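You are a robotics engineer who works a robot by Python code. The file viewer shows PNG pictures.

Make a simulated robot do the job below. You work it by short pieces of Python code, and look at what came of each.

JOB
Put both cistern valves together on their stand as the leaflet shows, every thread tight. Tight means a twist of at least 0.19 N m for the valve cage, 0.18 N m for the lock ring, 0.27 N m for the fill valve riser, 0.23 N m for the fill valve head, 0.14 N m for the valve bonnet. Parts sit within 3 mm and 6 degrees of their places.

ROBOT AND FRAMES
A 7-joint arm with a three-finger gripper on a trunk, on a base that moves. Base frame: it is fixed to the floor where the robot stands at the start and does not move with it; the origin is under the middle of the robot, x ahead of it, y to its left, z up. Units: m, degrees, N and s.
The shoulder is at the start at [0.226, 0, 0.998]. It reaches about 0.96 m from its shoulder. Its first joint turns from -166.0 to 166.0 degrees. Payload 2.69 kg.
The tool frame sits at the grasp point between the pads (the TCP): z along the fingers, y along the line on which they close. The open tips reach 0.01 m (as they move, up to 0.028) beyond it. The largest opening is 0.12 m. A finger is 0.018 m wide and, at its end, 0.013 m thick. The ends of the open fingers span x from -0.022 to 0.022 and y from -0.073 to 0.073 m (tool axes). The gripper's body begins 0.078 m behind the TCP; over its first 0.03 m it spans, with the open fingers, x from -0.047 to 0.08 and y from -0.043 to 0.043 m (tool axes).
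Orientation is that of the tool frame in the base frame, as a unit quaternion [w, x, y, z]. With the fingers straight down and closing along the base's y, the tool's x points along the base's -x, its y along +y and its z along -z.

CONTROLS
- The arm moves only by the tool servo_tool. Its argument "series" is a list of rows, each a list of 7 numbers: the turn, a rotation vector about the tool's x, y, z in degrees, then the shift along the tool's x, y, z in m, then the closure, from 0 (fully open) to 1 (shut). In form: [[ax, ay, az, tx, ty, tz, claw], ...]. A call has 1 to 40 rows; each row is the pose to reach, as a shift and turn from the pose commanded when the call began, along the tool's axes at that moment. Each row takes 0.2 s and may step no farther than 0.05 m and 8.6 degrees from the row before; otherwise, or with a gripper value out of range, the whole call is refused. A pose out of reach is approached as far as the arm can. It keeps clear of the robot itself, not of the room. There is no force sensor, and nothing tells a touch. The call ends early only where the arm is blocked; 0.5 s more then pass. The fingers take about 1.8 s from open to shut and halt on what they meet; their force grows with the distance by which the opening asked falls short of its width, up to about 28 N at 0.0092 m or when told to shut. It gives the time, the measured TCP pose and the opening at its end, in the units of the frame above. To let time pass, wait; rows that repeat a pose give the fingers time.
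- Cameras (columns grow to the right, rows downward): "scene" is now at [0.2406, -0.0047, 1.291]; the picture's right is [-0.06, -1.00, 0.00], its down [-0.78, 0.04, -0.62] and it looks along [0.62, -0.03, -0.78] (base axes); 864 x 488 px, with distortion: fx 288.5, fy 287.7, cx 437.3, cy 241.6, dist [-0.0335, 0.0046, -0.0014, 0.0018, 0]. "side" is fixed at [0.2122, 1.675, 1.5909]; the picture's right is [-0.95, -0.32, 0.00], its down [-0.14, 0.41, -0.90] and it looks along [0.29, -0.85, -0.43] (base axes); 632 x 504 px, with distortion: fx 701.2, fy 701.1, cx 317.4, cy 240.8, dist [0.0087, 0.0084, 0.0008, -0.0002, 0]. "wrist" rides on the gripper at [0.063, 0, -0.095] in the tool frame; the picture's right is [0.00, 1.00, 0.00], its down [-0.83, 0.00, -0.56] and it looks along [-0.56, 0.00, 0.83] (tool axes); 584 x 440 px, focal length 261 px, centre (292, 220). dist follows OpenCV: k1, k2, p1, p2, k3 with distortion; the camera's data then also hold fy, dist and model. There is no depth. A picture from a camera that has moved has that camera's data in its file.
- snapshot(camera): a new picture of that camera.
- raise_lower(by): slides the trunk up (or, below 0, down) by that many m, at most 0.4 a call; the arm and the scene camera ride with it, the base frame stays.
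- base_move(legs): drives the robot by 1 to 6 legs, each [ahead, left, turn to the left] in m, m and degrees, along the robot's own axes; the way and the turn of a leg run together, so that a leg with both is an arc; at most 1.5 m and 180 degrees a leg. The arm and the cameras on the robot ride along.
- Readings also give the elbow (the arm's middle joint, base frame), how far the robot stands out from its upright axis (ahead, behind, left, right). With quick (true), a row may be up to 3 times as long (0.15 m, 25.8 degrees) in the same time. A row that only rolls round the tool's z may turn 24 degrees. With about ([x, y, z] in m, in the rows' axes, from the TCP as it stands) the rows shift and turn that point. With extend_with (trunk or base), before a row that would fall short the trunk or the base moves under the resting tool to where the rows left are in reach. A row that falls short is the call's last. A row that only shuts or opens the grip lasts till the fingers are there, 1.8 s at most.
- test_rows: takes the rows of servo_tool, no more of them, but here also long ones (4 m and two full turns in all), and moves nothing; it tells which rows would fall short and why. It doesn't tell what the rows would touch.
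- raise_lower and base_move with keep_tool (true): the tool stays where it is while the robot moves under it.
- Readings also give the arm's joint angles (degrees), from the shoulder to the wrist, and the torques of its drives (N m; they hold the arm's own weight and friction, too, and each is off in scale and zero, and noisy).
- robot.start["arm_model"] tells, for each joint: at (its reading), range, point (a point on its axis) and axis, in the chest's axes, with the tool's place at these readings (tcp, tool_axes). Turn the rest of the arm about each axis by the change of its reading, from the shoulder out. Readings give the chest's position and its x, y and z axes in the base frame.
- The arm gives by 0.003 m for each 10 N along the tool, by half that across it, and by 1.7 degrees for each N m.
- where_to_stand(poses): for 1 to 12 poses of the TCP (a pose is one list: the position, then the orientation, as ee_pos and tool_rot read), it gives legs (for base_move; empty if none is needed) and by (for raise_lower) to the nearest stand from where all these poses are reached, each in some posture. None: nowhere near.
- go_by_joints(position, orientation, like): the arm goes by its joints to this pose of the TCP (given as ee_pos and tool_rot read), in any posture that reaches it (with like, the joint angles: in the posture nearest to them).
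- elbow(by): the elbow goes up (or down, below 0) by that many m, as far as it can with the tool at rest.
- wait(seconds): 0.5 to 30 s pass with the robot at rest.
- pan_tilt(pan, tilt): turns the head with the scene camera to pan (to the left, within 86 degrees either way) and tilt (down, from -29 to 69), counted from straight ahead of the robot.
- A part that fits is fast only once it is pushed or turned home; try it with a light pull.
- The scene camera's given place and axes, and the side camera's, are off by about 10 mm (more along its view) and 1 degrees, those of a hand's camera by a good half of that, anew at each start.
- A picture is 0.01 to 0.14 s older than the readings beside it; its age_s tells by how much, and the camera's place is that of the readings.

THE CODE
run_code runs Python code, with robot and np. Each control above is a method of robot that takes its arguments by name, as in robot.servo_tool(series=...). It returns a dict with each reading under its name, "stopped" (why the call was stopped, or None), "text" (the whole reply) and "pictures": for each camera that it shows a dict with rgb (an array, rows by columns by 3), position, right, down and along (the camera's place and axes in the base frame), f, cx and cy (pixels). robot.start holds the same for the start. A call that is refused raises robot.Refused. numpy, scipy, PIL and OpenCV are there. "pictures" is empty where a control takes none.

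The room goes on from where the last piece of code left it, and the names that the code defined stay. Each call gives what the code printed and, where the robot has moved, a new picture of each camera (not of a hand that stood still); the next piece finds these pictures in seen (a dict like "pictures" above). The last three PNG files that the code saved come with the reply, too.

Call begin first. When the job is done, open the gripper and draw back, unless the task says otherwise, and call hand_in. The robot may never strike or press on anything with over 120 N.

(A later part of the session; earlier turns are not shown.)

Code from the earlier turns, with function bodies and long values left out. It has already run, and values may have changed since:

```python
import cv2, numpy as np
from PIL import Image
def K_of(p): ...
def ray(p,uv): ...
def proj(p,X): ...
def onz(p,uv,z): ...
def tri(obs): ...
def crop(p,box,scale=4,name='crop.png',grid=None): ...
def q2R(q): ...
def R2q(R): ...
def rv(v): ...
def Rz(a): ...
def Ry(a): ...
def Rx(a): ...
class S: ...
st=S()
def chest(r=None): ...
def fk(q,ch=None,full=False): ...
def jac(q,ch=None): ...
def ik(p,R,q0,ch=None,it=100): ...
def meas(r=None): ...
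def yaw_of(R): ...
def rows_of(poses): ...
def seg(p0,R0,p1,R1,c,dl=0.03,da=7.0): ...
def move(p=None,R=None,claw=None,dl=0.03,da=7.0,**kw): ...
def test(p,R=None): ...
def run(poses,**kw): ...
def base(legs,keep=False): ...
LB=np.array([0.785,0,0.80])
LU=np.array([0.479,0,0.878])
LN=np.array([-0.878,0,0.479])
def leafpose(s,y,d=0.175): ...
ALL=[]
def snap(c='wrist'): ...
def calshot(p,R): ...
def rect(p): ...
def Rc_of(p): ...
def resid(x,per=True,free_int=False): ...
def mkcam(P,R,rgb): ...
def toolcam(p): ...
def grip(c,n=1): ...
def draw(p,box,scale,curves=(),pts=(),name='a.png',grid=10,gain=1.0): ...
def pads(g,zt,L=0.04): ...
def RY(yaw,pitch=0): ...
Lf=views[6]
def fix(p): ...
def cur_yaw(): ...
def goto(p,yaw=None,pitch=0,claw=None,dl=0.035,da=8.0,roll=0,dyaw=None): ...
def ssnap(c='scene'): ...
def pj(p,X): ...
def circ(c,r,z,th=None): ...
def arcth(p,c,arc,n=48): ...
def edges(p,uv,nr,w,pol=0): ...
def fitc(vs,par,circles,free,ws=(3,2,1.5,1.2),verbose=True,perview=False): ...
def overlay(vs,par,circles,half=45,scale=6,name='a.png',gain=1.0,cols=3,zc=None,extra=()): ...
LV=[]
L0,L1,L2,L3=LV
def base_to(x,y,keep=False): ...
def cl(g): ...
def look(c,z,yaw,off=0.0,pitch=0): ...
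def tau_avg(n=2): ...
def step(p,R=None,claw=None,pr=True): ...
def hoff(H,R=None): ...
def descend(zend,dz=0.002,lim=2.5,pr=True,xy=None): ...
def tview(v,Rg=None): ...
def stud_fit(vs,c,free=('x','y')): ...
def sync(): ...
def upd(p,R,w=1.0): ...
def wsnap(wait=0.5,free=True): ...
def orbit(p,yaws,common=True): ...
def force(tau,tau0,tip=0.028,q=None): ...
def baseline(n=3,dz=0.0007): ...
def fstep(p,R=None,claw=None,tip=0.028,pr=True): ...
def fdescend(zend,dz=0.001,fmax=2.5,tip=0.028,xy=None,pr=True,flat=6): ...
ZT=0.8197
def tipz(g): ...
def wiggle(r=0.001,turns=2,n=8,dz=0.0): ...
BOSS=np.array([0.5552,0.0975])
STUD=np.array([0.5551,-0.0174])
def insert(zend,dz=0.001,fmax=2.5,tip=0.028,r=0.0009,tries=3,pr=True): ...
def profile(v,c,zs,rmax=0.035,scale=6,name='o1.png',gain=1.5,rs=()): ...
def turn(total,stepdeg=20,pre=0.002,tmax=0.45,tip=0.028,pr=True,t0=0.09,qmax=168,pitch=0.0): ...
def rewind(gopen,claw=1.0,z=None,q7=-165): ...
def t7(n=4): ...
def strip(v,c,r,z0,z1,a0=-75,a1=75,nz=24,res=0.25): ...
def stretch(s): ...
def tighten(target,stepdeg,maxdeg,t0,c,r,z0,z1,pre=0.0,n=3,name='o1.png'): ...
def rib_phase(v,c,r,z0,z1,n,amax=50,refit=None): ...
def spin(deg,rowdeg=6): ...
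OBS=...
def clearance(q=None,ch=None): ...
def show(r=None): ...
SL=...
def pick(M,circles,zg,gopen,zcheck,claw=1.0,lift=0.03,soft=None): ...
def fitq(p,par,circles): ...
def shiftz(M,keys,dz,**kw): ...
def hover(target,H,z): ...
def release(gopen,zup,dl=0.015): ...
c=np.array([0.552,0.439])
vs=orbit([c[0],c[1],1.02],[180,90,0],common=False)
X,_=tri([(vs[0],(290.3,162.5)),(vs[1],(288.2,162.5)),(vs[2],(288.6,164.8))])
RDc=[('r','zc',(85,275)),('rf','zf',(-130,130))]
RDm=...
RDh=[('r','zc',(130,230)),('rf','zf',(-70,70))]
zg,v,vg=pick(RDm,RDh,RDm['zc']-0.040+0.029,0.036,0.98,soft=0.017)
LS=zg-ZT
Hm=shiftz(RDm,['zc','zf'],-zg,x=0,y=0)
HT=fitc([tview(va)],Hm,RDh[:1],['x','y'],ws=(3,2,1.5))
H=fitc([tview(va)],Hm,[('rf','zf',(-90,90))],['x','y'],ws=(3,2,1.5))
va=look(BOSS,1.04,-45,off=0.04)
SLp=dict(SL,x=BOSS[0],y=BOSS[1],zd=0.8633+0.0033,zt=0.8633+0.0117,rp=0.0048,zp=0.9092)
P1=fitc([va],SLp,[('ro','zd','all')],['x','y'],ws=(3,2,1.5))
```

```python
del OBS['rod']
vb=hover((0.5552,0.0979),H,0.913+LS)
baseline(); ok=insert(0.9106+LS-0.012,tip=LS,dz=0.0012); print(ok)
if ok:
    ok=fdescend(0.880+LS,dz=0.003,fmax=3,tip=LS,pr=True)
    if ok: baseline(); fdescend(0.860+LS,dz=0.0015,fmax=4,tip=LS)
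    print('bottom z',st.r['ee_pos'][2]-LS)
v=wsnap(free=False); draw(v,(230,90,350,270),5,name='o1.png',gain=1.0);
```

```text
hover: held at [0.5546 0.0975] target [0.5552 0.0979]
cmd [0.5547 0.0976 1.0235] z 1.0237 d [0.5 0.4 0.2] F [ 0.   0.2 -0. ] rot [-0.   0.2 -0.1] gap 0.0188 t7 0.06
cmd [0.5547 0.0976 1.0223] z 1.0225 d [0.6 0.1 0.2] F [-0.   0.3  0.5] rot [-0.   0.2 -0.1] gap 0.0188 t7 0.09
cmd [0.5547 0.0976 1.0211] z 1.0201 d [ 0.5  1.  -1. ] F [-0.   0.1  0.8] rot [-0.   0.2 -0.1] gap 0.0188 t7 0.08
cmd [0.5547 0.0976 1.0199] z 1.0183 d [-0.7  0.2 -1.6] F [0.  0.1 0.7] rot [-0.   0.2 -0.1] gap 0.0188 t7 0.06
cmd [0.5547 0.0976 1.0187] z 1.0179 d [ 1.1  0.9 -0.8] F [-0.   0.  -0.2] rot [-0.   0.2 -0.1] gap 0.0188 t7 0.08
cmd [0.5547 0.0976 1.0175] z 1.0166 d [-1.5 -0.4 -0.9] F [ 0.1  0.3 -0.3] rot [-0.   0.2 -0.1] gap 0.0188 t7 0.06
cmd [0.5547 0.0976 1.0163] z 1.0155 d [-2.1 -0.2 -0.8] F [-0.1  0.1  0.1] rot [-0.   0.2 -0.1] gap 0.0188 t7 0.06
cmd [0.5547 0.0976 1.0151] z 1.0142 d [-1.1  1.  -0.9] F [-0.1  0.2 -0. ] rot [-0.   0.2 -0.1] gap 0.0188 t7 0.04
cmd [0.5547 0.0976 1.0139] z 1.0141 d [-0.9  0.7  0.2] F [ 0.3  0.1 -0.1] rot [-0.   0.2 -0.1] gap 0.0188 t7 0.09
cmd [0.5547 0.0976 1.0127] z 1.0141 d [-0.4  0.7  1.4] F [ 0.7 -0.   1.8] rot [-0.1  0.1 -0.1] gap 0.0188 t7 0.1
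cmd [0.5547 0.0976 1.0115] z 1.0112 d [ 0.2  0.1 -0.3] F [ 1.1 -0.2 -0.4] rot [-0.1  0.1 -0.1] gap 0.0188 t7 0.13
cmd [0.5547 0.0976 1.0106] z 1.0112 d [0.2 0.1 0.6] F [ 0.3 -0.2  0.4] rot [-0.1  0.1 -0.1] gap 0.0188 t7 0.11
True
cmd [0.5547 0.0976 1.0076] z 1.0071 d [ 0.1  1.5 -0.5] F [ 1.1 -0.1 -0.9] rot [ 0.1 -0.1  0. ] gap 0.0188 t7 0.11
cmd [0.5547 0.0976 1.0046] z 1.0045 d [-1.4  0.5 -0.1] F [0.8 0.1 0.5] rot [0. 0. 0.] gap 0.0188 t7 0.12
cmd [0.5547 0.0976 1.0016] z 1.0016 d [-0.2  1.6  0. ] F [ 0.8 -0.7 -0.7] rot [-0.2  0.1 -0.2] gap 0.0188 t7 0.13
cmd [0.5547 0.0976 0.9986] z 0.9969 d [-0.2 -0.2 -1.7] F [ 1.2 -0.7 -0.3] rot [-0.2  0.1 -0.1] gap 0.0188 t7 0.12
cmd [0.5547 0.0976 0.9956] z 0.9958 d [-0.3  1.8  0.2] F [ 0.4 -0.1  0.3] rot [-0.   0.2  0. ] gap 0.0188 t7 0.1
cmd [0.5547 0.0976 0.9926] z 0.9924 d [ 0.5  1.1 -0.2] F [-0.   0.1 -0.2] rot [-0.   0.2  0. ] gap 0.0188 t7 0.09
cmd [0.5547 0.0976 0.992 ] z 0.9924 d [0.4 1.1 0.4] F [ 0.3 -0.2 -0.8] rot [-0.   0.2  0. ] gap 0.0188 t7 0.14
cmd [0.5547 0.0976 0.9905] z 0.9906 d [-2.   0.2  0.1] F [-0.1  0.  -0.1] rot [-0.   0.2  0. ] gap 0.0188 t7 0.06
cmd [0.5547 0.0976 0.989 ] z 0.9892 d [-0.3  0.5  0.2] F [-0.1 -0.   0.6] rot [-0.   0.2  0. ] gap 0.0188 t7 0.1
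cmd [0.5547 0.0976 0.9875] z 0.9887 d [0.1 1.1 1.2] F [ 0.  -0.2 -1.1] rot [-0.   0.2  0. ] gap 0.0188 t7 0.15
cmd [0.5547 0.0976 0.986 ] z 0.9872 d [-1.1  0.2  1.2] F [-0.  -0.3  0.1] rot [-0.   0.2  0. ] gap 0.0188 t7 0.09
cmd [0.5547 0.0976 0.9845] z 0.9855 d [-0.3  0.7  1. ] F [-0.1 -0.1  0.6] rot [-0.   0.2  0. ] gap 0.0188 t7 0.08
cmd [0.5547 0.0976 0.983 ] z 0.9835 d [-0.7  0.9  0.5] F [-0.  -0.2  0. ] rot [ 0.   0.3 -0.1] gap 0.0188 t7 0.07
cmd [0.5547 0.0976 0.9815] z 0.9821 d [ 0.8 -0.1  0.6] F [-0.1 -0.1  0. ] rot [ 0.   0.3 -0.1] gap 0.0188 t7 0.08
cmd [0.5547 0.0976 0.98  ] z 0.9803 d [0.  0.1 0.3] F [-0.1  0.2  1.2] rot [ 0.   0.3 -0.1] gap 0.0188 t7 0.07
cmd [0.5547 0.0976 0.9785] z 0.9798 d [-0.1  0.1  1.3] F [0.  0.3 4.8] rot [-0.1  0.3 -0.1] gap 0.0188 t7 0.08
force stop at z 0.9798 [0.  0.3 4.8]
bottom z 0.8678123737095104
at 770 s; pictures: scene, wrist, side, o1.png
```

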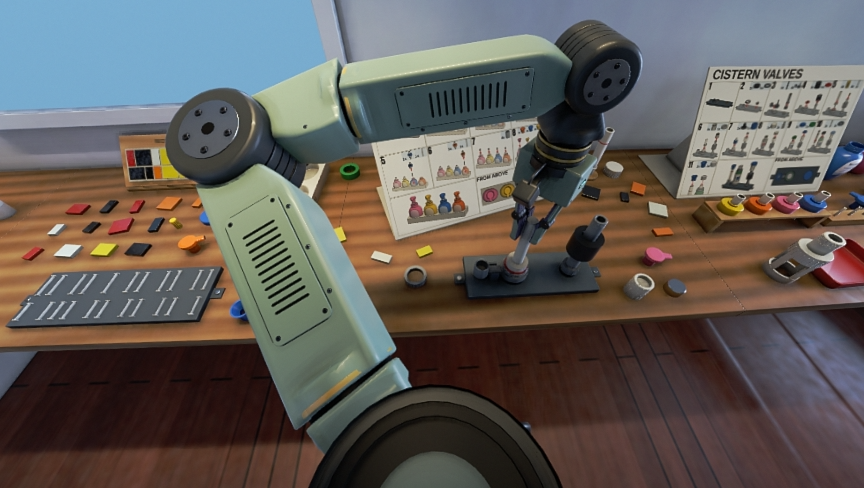

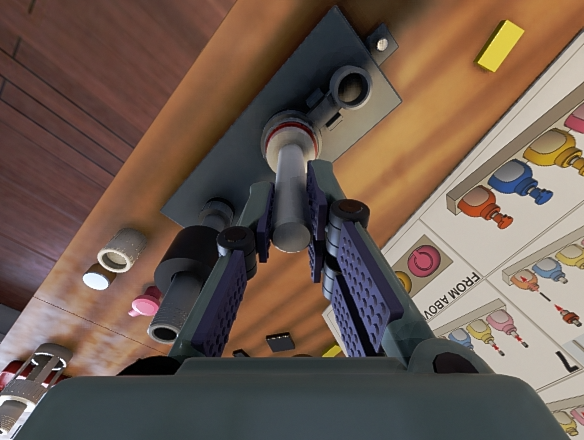

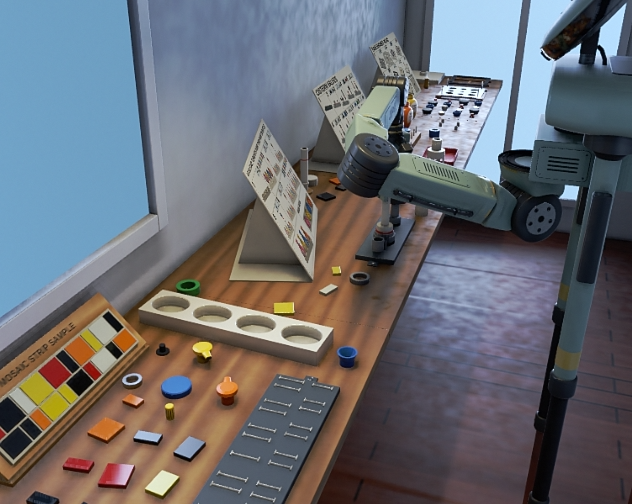

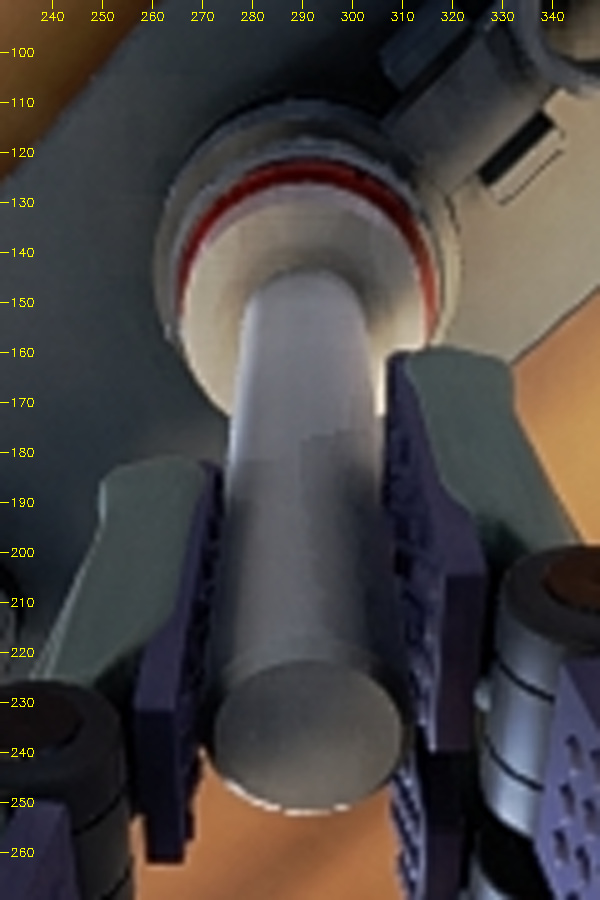

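```python
def press(fmax,maxdepth,tip,dz=0.0015,pull=True):
    z0=st.r['ee_pos'][2]
    fdescend(z0-maxdepth,dz=dz,fmax=fmax,tip=tip,flat=12); zs=st.r['ee_pos'][2]; print('moved %.1f mm; part bottom z %.4f'%((z0-zs)*1e3,zs-tip))
    move([st.p[0],st.p[1],zs],dl=0.003)
    if pull:
        fstep([st.p[0],st.p[1],zs+0.0015],tip=tip); fstep([st.p[0],st.p[1],zs+0.003],tip=tip); fstep([st.p[0],st.p[1],zs-0.001],tip=tip); fstep([st.p[0],st.p[1],zs],tip=tip)
    return zs
zs=press(14,0.009,LS)
release(0.04,1.06); OBS['flush']=(BOSS,0.03,0.992)
vs=orbit([BOSS[0],BOSS[1],1.06],[-45,45,135],common=False)
RD2=fitc(vs,shiftz(RDm,['zc','zf'],zs-zg,x=BOSS[0],y=BOSS[1]),RDc,['x','y','zc','zf'],ws=(3,2,1.5),perview=True)
overlay(vs,RD2,RDc,half=55,scale=5,gain=1.0,name='o1.png')
goto([0.56,0.27,1.08],135); base_to(0.02,0.80); show()
c=np.array([0.7319,0.8597])
goto([c[0],c[1],1.0],180,claw=cl(0.05))
vs=orbit([c[0],c[1],0.91],[180,90,45],common=False); show()
Image.fromarray(np.hstack([crop(v,(255,125,325,205),8,None,10) for v in vs])).save('o2.png')
```

```text
cmd [0.5547 0.0976 0.977 ] z 0.9801 d [-0.8 -0.3  3.1] F [1.7 0.  4.9] rot [0. 0. 0.] gap 0.0188 t7 0.07
cmd [0.5547 0.0976 0.9755] z 0.9800 d [-0.6 -0.3  4.5] F [1.  0.1 7.9] rot [-0.1  0.1  0. ] gap 0.0188 t7 0.13
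cmd [0.5547 0.0976 0.974 ] z 0.9800 d [-0.4 -0.6  6. ] F [ 1.1  0.4 10. ] rot [-0.1  0.1  0. ] gap 0.0188 t7 0.14
cmd [0.5547 0.0976 0.9725] z 0.9797 d [0.1 0.6 7.2] F [ 1.2  0.8 13.4] rot [-0.1  0.1  0. ] gap 0.0188 t7 0.09
cmd [0.5547 0.0976 0.971 ] z 0.9797 d [0.2 0.7 8.7] F [ 1.  -0.5 14.1] rot [-0.3  0.1  0. ] gap 0.0188 t7 0.14
force stop at z 0.9797 [ 1.  -0.5 14.1]
moved 0.1 mm; part bottom z 0.8677
cmd [0.5547 0.0976 0.9812] z 0.9821 d [-1.1  1.1  0.9] F [ 1.3 -0.5 -0.7] rot [-0.1 -0.  -0.1] gap 0.0188 t7 0.06
cmd [0.5547 0.0976 0.9827] z 0.9815 d [-0.1 -0.1 -1.2] F [ 0.7 -0.9 -1.5] rot [-0.   0.2 -0.1] gap 0.0188 t7 0.13
cmd [0.5547 0.0976 0.9787] z 0.9797 d [-1.3  0.8  1. ] F [ 1.9 -1.5 -0.3] rot [-0.2  0.  -0.1] gap 0.0188 t7 0.1
cmd [0.5547 0.0976 0.9797] z 0.9797 d [-1.1  0.8  0. ] F [ 1.3 -1.2 -0.2] rot [-0.2  0.1 -0.1] gap 0.0188 t7 0.13
{'x': 0.5547, 'y': 0.0978, 'r': 0.0101, 'zc': 0.9903, 'rf': 0.0202, 'zf': 0.8777} n 190 med px 0.17 [[-0.2, 0.2, 1.6], [0.0, -0.4, 0.0], [0.1, 0.0, -0.1]]
base [0.0187, 0.7933, -0.9] None
t 790.6 pos [0.5831 0.783  1.0784] yaw 134.1 gap 0.0395 q [-65.0, 109.5, 54.7, 117.8, 54.5, 109.0, -19.9] elbow [0.4187, 1.0783, 1.1738] clear (0.653, 'flush')
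t 799.3 pos [0.7324 0.8615 0.9081] yaw 44.9 gap 0.0496 q [-61.7, 97.1, 79.9, 104.2, 80.6, 97.9, 90.6] elbow [0.4536, 1.0864, 1.0888] clear (0.654, 'flush')
at 799 s; pictures: scene, wrist, side, o1.png, o2.png
```

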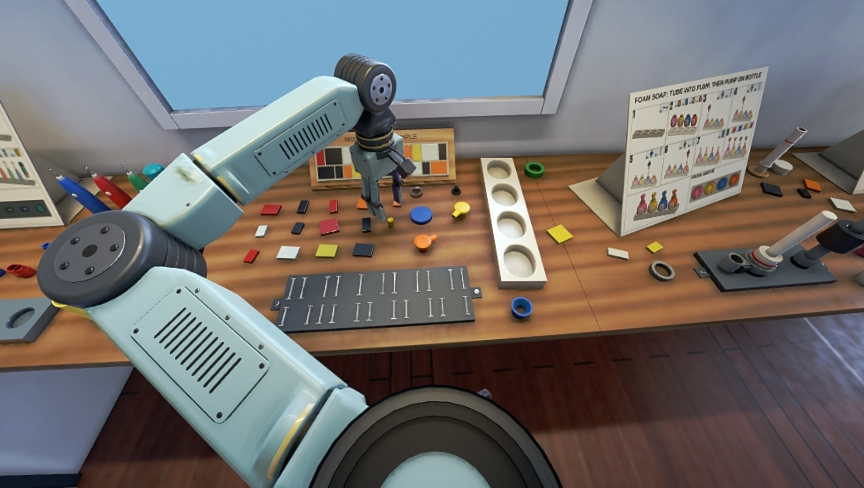

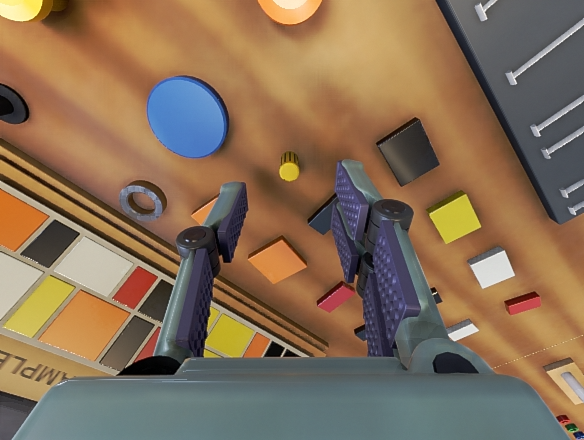

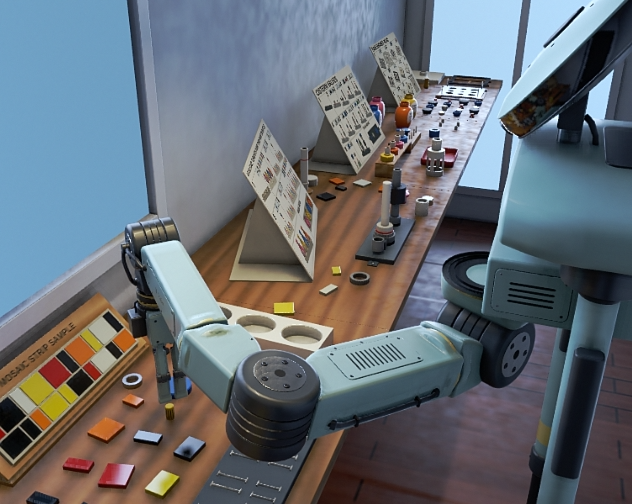

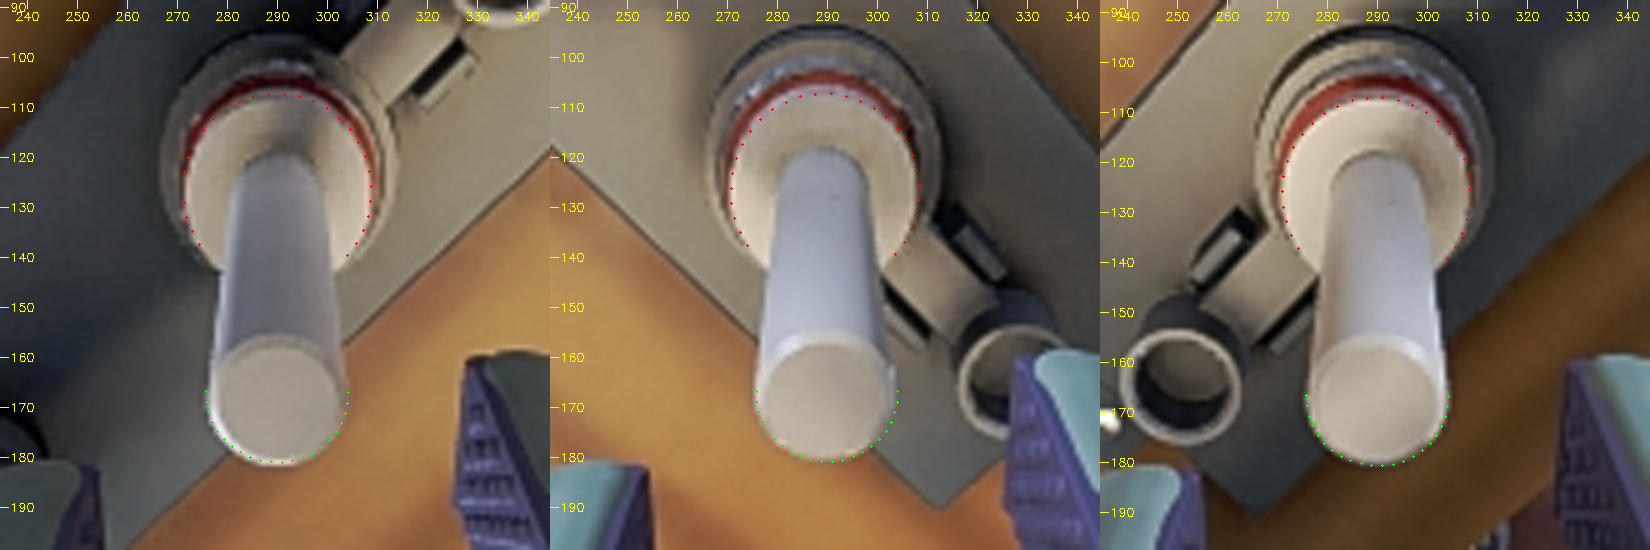

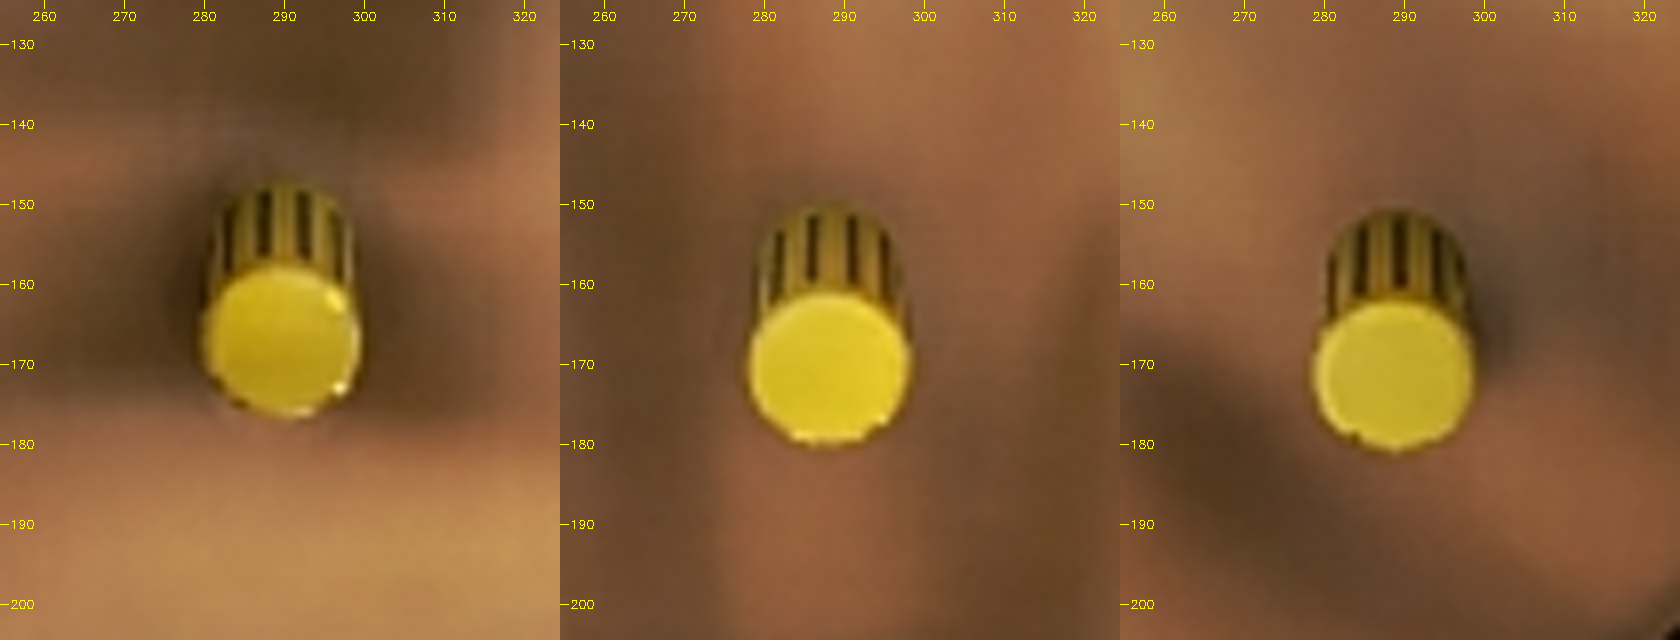

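```python
Image.fromarray(np.hstack([crop(v,(250,135,330,215),5,None,10) for v in vs])).save('o1.png')
Image.fromarray(vs[0]['rgb']).save('o2.png')
```

```text
at 799 s; pictures: o1.png, o2.png
```

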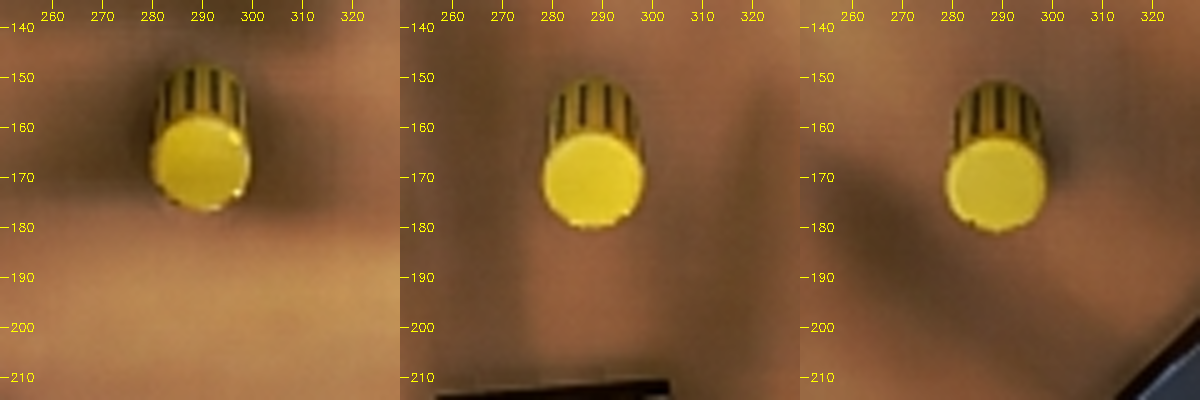

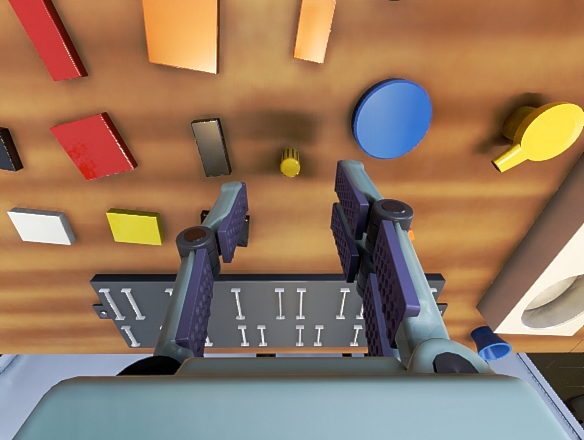

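```python
X,e=tri([(vs[0],(289.6,167.2)),(vs[1],(288,170.5)),(vs[2],(288.7,171.3))]);print(X,e)
SN=dict(x=X[0],y=X[1],r=0.0062,zt=X[2],rb=0.006)
SNc=[('r','zt','all'),('rb',ZT,(-70,70))]
SN=fitc(vs,SN,SNc,['x','y','r','zt','rb'],perview=True)
overlay(vs,SN,SNc,half=30,scale=7,name='o1.png')
ims=[profile(v,(SN['x'],SN['y']),(0.81,0.855),rmax=0.015,scale=12,name=None) for v in vs]
Image.fromarray(np.hstack(ims)).save('o2.png')
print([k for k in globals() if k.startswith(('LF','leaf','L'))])
```

```text
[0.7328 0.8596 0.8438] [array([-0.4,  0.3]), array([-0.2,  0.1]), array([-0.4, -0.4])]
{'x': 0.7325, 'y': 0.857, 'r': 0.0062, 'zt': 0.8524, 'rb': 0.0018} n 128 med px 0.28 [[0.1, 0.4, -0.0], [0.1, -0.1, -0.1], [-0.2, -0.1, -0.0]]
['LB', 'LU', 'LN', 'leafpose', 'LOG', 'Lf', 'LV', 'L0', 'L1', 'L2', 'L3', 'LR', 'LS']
at 799 s; pictures: o1.png, o2.png
```

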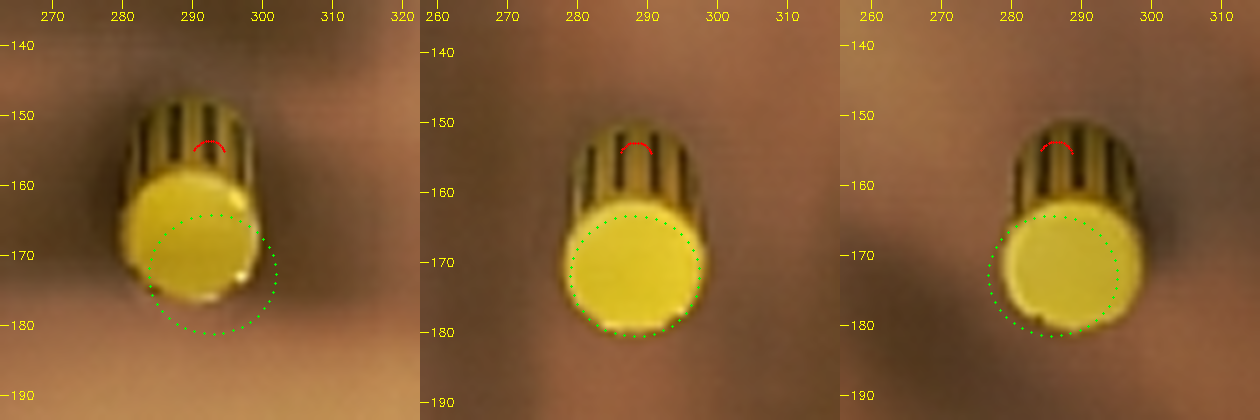

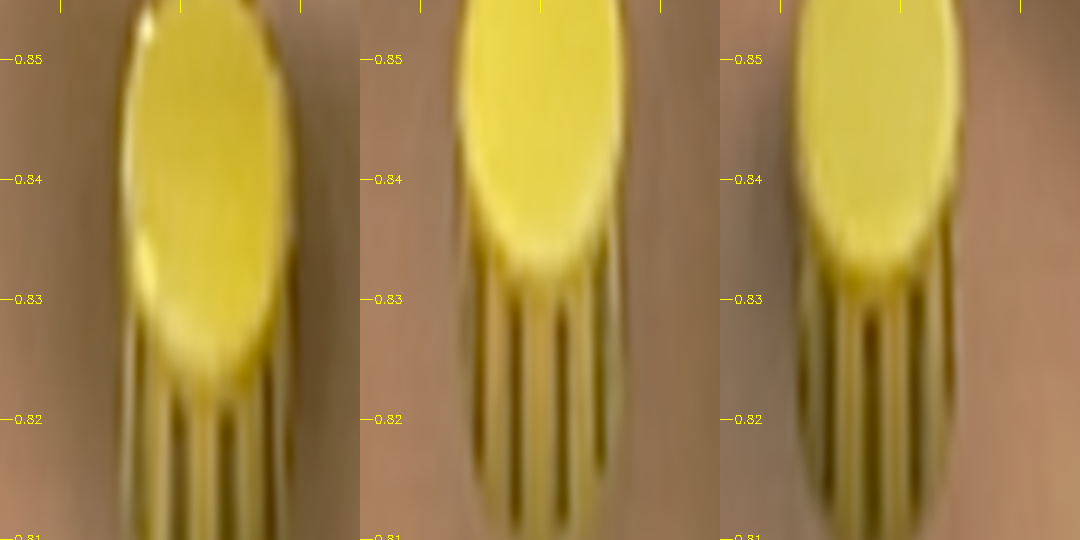

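```python
SN=dict(x=X[0],y=X[1],r=0.0068,zt=X[2],rb=0.0065)
SNc=[('r','zt','all')]
SN=fitc(vs,SN,SNc,['x','y','r','zt'],ws=(1.5,1.2),perview=True)
SNc2=[('r','zt','all'),('rb',ZT,(-70,70))]
SN=fitc(vs,SN,SNc2,['rb'],ws=(1.5,1.2))
overlay(vs,SN,SNc2,half=30,scale=7,name='o1.png')
print(type(LV),type(Lf),type(LB),type(LU),type(LN))
import os;print([f for f in os.listdir('.') if f.endswith('png')])
```

```text
{'x': 0.7328, 'y': 0.8594, 'r': 0.007, 'zt': 0.8442, 'rb': 0.0065} n 150 med px 0.14 [[0.1, -0.3, -0.0], [-0.2, -0.0, 0.0], [0.0, 0.6, -0.0]]
{'x': 0.7328, 'y': 0.8594, 'r': 0.007, 'zt': 0.8442, 'rb': 0.0061} n 195 med px 0.32 
<class 'list'> <class 'dict'> <class 'numpy.ndarray'> <class 'numpy.ndarray'> <class 'numpy.ndarray'>
['o3.png', 'a.png', 'c.png', 'o1.png', 'o2.png', 'b.png']
at 799 s; pictures: o1.png
```

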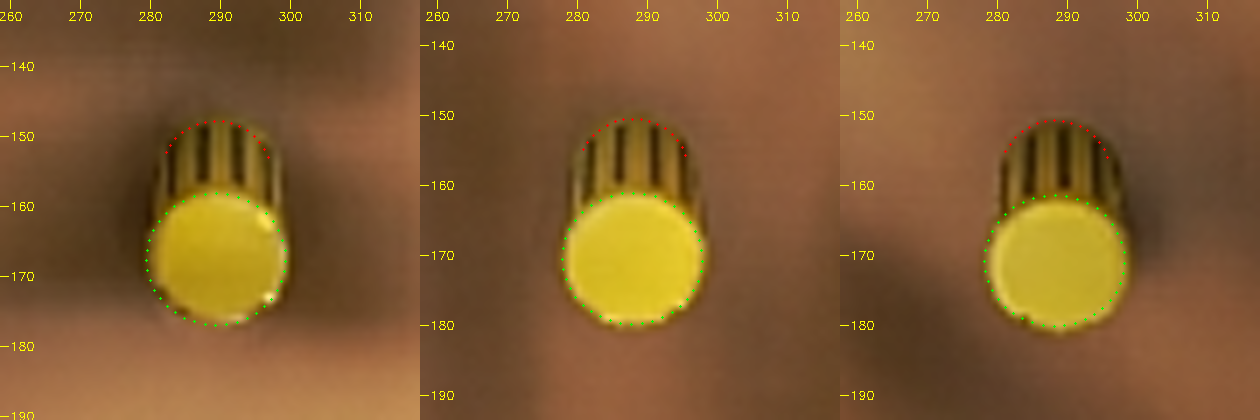

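```python
print(len(LV), Lf.keys()); print(LB,LU,LN)
for i,v in enumerate(LV[:3]): Image.fromarray(v['rgb']).save('o%d.png'%(i+1))
```

```text
4 dict_keys(['position', 'right', 'down', 'along', 'f', 'cx', 'cy', 'age_s', 'rgb', 'tcp', 'base', 'q', 'gap', 'cam'])
[0.785 0.    0.8  ] [0.479 0.    0.878] [-0.878  0.     0.479]
at 799 s; pictures: o1.png, o2.png, o3.png
```

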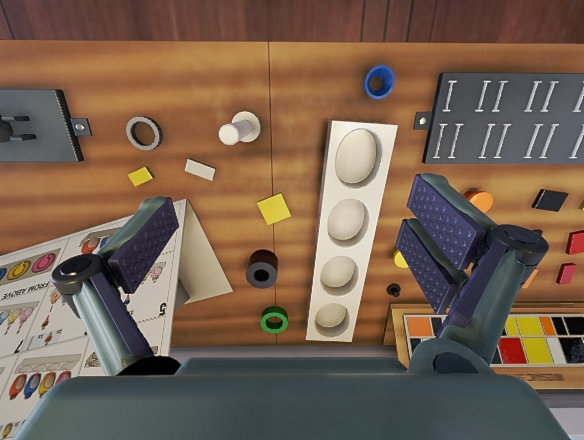

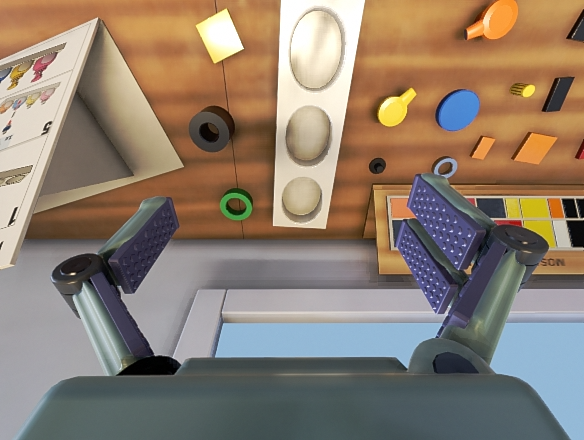

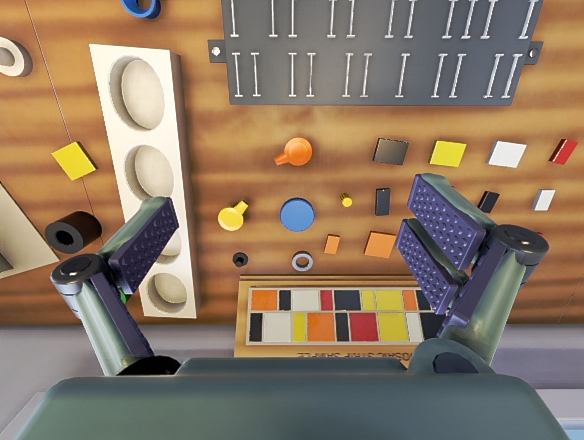

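```python
found=[]
for k,val in list(globals().items()):
    items=[]
    if isinstance(val,dict) and 'rgb' in val and 'position' in val: items=[(k,val)]
    elif isinstance(val,(list,tuple)) and len(val) and isinstance(val[0],dict) and 'rgb' in val[0]: items=[('%s[%d]'%(k,i),v) for i,v in enumerate(val) if isinstance(v,dict) and 'position' in v]
    for n,v in items:
        if v['position'][1]<-0.38 and v['along'][0]>0.5 and v['rgb'].shape[1]==584: found.append((n,v)); print(n,v['position'],v['along'])
```

```text
W1 [ 0.5094 -0.5975  1.1432] [ 0.8496  0.0058 -0.5274]
ALL[0] [ 0.7447 -0.7418  1.0929] [ 0.8714  0.0082 -0.4906]
ALL[1] [ 0.7438 -0.6014  1.0935] [ 0.8729  0.0073 -0.4878]
ALL[2] [ 0.7425 -0.4601  1.0904] [ 0.8721  0.008  -0.4892]
ALL[3] [ 0.7039 -0.4613  1.0162] [ 0.8736  0.007  -0.4864]
ALL[4] [ 0.703  -0.6014  1.0174] [ 0.8733  0.0062 -0.4871]
ALL[5] [ 0.7037 -0.7422  1.0155] [ 0.8734  0.0076 -0.4869]
ALL[6] [ 0.6799 -0.6002  1.1174] [ 0.8725  0.0067 -0.4884]
ALL[7] [ 0.6647 -0.5998  1.0692] [ 0.9974  0.0019 -0.0727]
ALL[8] [ 0.6724 -0.5297  1.0811] [ 0.9183 -0.3568 -0.1717]
ALL[9] [ 0.6777 -0.6747  1.0844] [ 0.8954  0.3943 -0.2069]
ALL[10] [ 0.705  -0.712   1.1087] [ 0.6539  0.5559 -0.5133]
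ALL[13] [ 0.6916 -0.6033  1.1518] [ 0.5924  0.0198 -0.8053]
ALL[15] [ 0.6416 -0.5463  1.1151] [ 0.944  -0.1329 -0.302 ]
ALL[16] [ 0.6402 -0.6871  1.1321] [ 0.867   0.2178 -0.448 ]
ALL[17] [ 0.6874 -0.6017  1.1702] [ 0.6273  0.0022 -0.7788]
ALL[18] [ 0.5689 -0.6007  1.1466] [ 0.8056 -0.0005 -0.5925]
cal[0] [ 0.6799 -0.6002  1.1174] [ 0.8725  0.0067 -0.4884]
cal[1] [ 0.6647 -0.5998  1.0692] [ 0.9974  0.0019 -0.0727]
cal[2] [ 0.6724 -0.5297  1.0811] [ 0.9183 -0.3568 -0.1717]
cal[3] [ 0.6777 -0.6747  1.0844] [ 0.8954  0.3943 -0.2069]
cal[4] [ 0.705  -0.712   1.1087] [ 0.6539  0.5559 -0.5133]
cal[7] [ 0.6916 -0.6033  1.1518] [ 0.5924  0.0198 -0.8053]
cal[9] [ 0.6416 -0.5463  1.1151] [ 0.944  -0.1329 -0.302 ]
cal[10] [ 0.6402 -0.6871  1.1321] [ 0.867   0.2178 -0.448 ]
cal[11] [ 0.6874 -0.6017  1.1702] [ 0.6273  0.0022 -0.7788]
cal[12] [ 0.5689 -0.6007  1.1466] [ 0.8056 -0.0005 -0.5925]
views[0] [ 0.7447 -0.7418  1.0929] [ 0.8714  0.0082 -0.4906]
views[1] [ 0.7438 -0.6014  1.0935] [ 0.8729  0.0073 -0.4878]
views[2] [ 0.7425 -0.4601  1.0904] [ 0.8721  0.008  -0.4892]
views[3] [ 0.7039 -0.4613  1.0162] [ 0.8736  0.007  -0.4864]
views[4] [ 0.703  -0.6014  1.0174] [ 0.8733  0.0062 -0.4871]
views[5] [ 0.7037 -0.7422  1.0155] [ 0.8734  0.0076 -0.4869]
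views[6] [ 0.6799 -0.6002  1.1174] [ 0.8725  0.0067 -0.4884]
views[7] [ 0.6647 -0.5998  1.0692] [ 0.9974  0.0019 -0.0727]
views[8] [ 0.6724 -0.5297  1.0811] [ 0.9183 -0.3568 -0.1717]
views[9] [ 0.6777 -0.6747  1.0844] [ 0.8954  0.3943 -0.2069]
views[10] [ 0.705  -0.712   1.1087] [ 0.6539  0.5559 -0.5133]
views[13] [ 0.6916 -0.6033  1.1518] [ 0.5924  0.0198 -0.8053]
views[15] [ 0.6416 -0.5463  1.1151] [ 0.944  -0.1329 -0.302 ]
views[16] [ 0.6402 -0.6871  1.1321] [ 0.867   0.2178 -0.448 ]
views[17] [ 0.6874 -0.6017  1.1702] [ 0.6273  0.0022 -0.7788]
views[18] [ 0.5689 -0.6007  1.1466] [ 0.8056 -0.0005 -0.5925]
LOG[0] [ 0.5491 -0.6014  1.165 ] [ 0.8532  0.0079 -0.5215]
LOG[1] [ 0.5491 -0.6014  1.165 ] [ 0.8532  0.0079 -0.5215]
LOG[2] [ 0.5491 -0.6014  1.1649] [ 0.8532  0.0078 -0.5215]
LOG[3] [ 0.5491 -0.6014  1.165 ] [ 0.8532  0.0078 -0.5215]
LOG[4] [ 0.5491 -0.6014  1.165 ] [ 0.8532  0.0078 -0.5215]
LOG[5] [ 0.5491 -0.6014  1.1649] [ 0.8532  0.0078 -0.5215]
LOG[6] [ 0.5491 -0.6014  1.165 ] [ 0.8532  0.0078 -0.5215]
LOG[7] [ 0.5491 -0.6014  1.1649] [ 0.8532  0.0078 -0.5215]
LOG[8] [ 0.5491 -0.6014  1.1649] [ 0.8532  0.0079 -0.5215]
LOG[75] [ 0.5326 -0.4819  1.1251] [ 0.5509  0.0107 -0.8345]
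LOG[124] [ 0.4486 -0.8125  1.0062] [ 0.5487  0.0096 -0.836 ]
Lf [ 0.6799 -0.6002  1.1174] [ 0.8725  0.0067 -0.4884]
F1 [ 0.4959 -0.5976  1.1496] [ 0.8471  0.013  -0.5312]
RV[0] [ 0.5326 -0.4819  1.1251] [ 0.5509  0.0107 -0.8345]
at 799 s; pictures: none, as the robot has not moved
```

```python
def sheet(vlist,srange,yrange,ppm=3500,LBx=None):
    s=np.arange(srange[1],srange[0],-1/ppm); y=np.arange(yrange[1],yrange[0],-1/ppm)
    Y,S=np.meshgrid(y,s); Xw=LB[None,None]+S[...,None]*LU+Y[...,None]*np.array([0,1,0])
    return Xw
ims=[cv2.resize(ALL[i]['rgb'],None,fx=1.25,fy=1.25,interpolation=cv2.INTER_CUBIC) for i in (2,1,0,3,4,5)]
Image.fromarray(np.vstack([np.hstack(ims[:3])])).save('o1.png')
Image.fromarray(np.vstack([np.hstack(ims[3:])])).save('o2.png')
```

```text
at 799 s; pictures: none, as the robot has not moved
```

View o1.png

```text
The path o1.png is not an absolute path, it should start with `/`. Maybe you meant /o1.png?
```

```python
print(os.getcwd())
Image.fromarray(np.hstack([ALL[i]['rgb'] for i in (2,0)])).save('a.png')
Image.fromarray(np.hstack([ALL[i]['rgb'] for i in (3,5)])).save('b.png')
Image.fromarray(np.hstack([ALL[i]['rgb'] for i in (1,4)])).save('c.png')
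```

```text
/workdir/runs/start0
at 799 s; pictures: a.png, b.png, c.png
```

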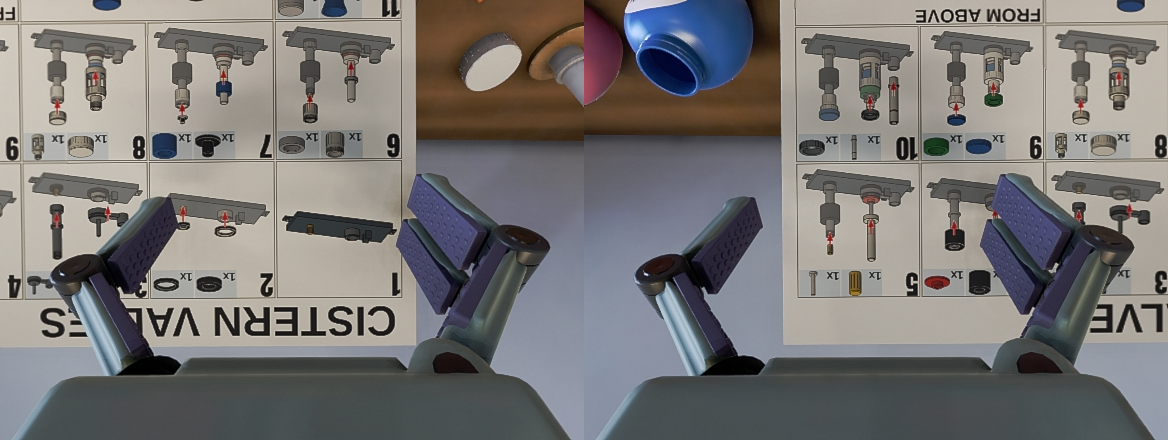

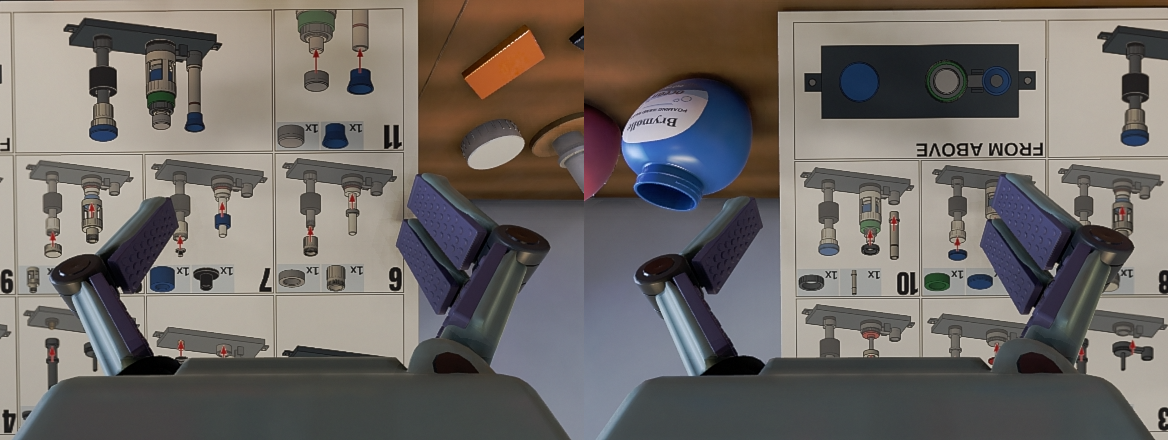

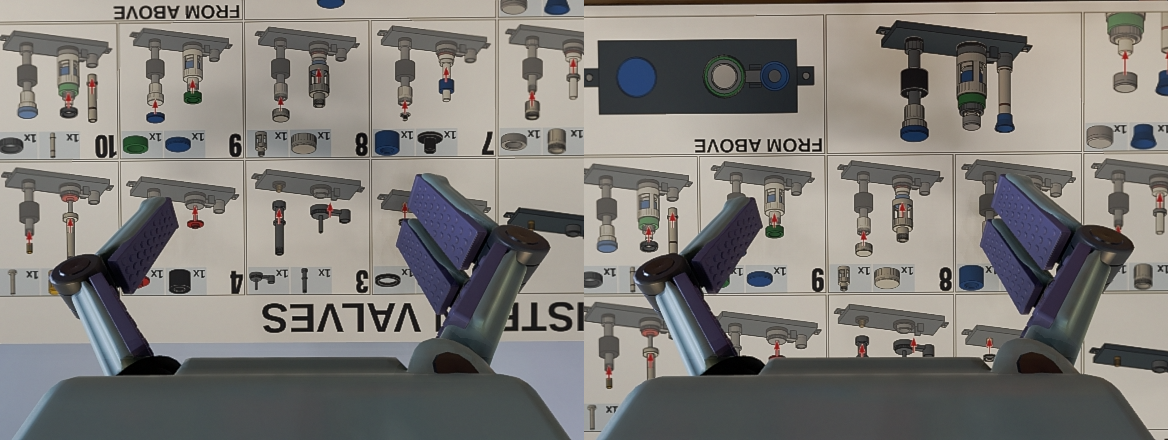

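```python
def lc(i,box,s=4): 
    im=crop(ALL[i],box,s,None); return np.ascontiguousarray(im[::-1,::-1])
A=lc(0,(210,160,340,300),4); B=lc(2,(272,22,402,162),4)
Image.fromarray(np.hstack([A,B])).save('o1.png')
A=lc(2,(148,22,278,162),4); B=lc(2,(20,22,150,162),4)
Image.fromarray(np.hstack([A,B])).save('o2.png')
A=lc(0,(335,25,465,165),4); B=lc(0,(210,25,340,165),4)
Image.fromarray(np.hstack([A,B])).save('o3.png')
```

```text
at 799 s; pictures: o1.png, o2.png, o3.png
```

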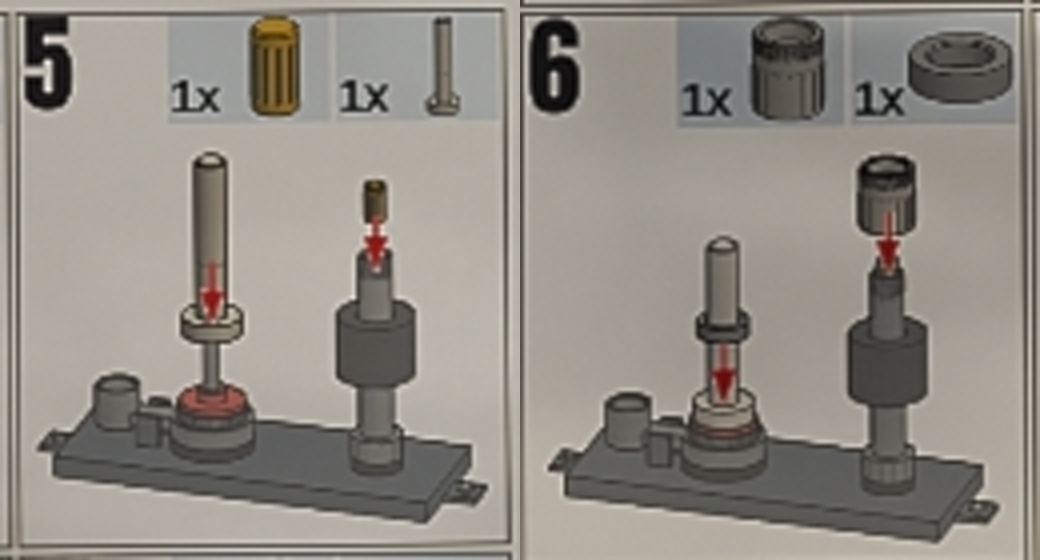

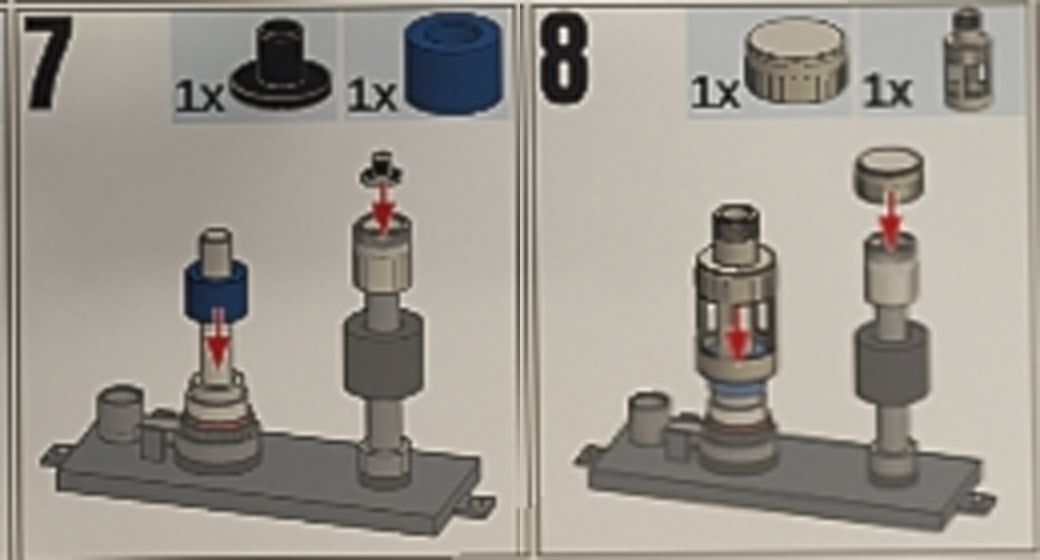

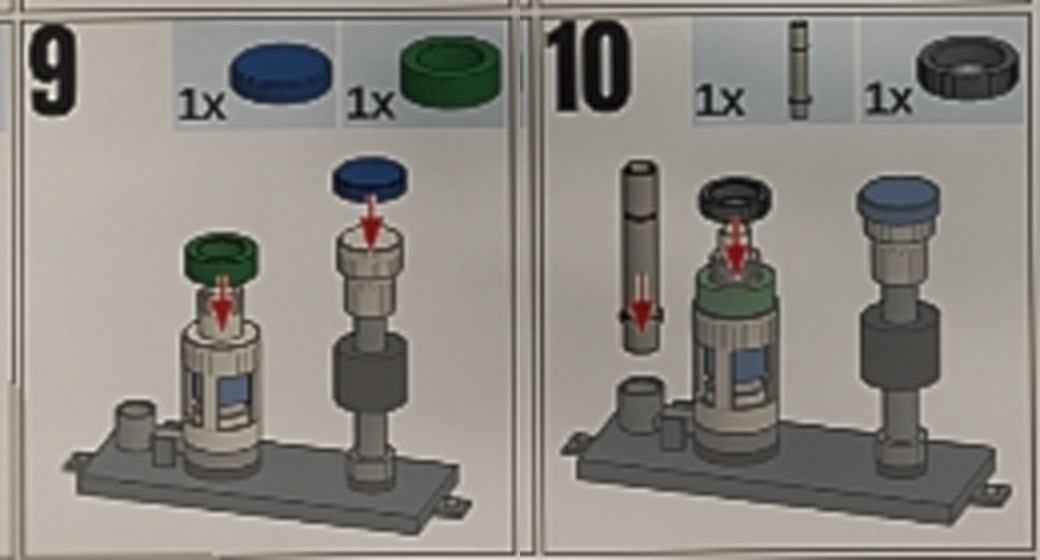

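```python
print(tipz(0.014),tipz(0.03))
zg=SN['zt']-0.007+tipz(0.014)
zg,v,vg=pick(SN,[('r','zt','all')],zg,0.034,zg+0.018,soft=0.012)
LS=zg-ZT; va=wsnap(); print('LS',LS)
H=dict(x=0,y=0,r=0.007,zt=SN['zt']-zg,rb=0.0063,zb=-LS)
Hc=[('r','zt',(-60,60)),('r','zt',(130,230)),('rb','zb',(-60,60))]
H=fitc([tview(va)],H,Hc,['x','y'],ws=(3,2,1.5))
Image.fromarray(np.hstack([overlay([tview(x)],H,Hc,half=45,scale=5,name=None) for x in (vg,va)])).save('o1.png'); show()
```

```text
0.02863333333333333 0.0293
check offset mm [ 0.  -0.1] edge score 0.98 gap 0.0338
at grip height: part - tcp mm [-0.5  0.6] edge score 0.94
gripped at z 0.8669 gap 0.0123
LS 0.04719022288394947
{'x': -0.0008, 'y': 0.0008, 'r': 0.007, 'zt': np.float64(-0.0227), 'rb': 0.0063, 'zb': np.float64(-0.0472)} n 47 med px 0.49 
t 806.4 pos [0.7328 0.8607 0.8963] yaw 44.9 gap 0.0123 q [-61.7, 96.3, 81.3, 104.5, 81.6, 96.7, 90.6] elbow [0.4541, 1.0852, 1.0795] clear (0.654, 'flush')
at 806 s; pictures: scene, wrist, side, o1.png
```

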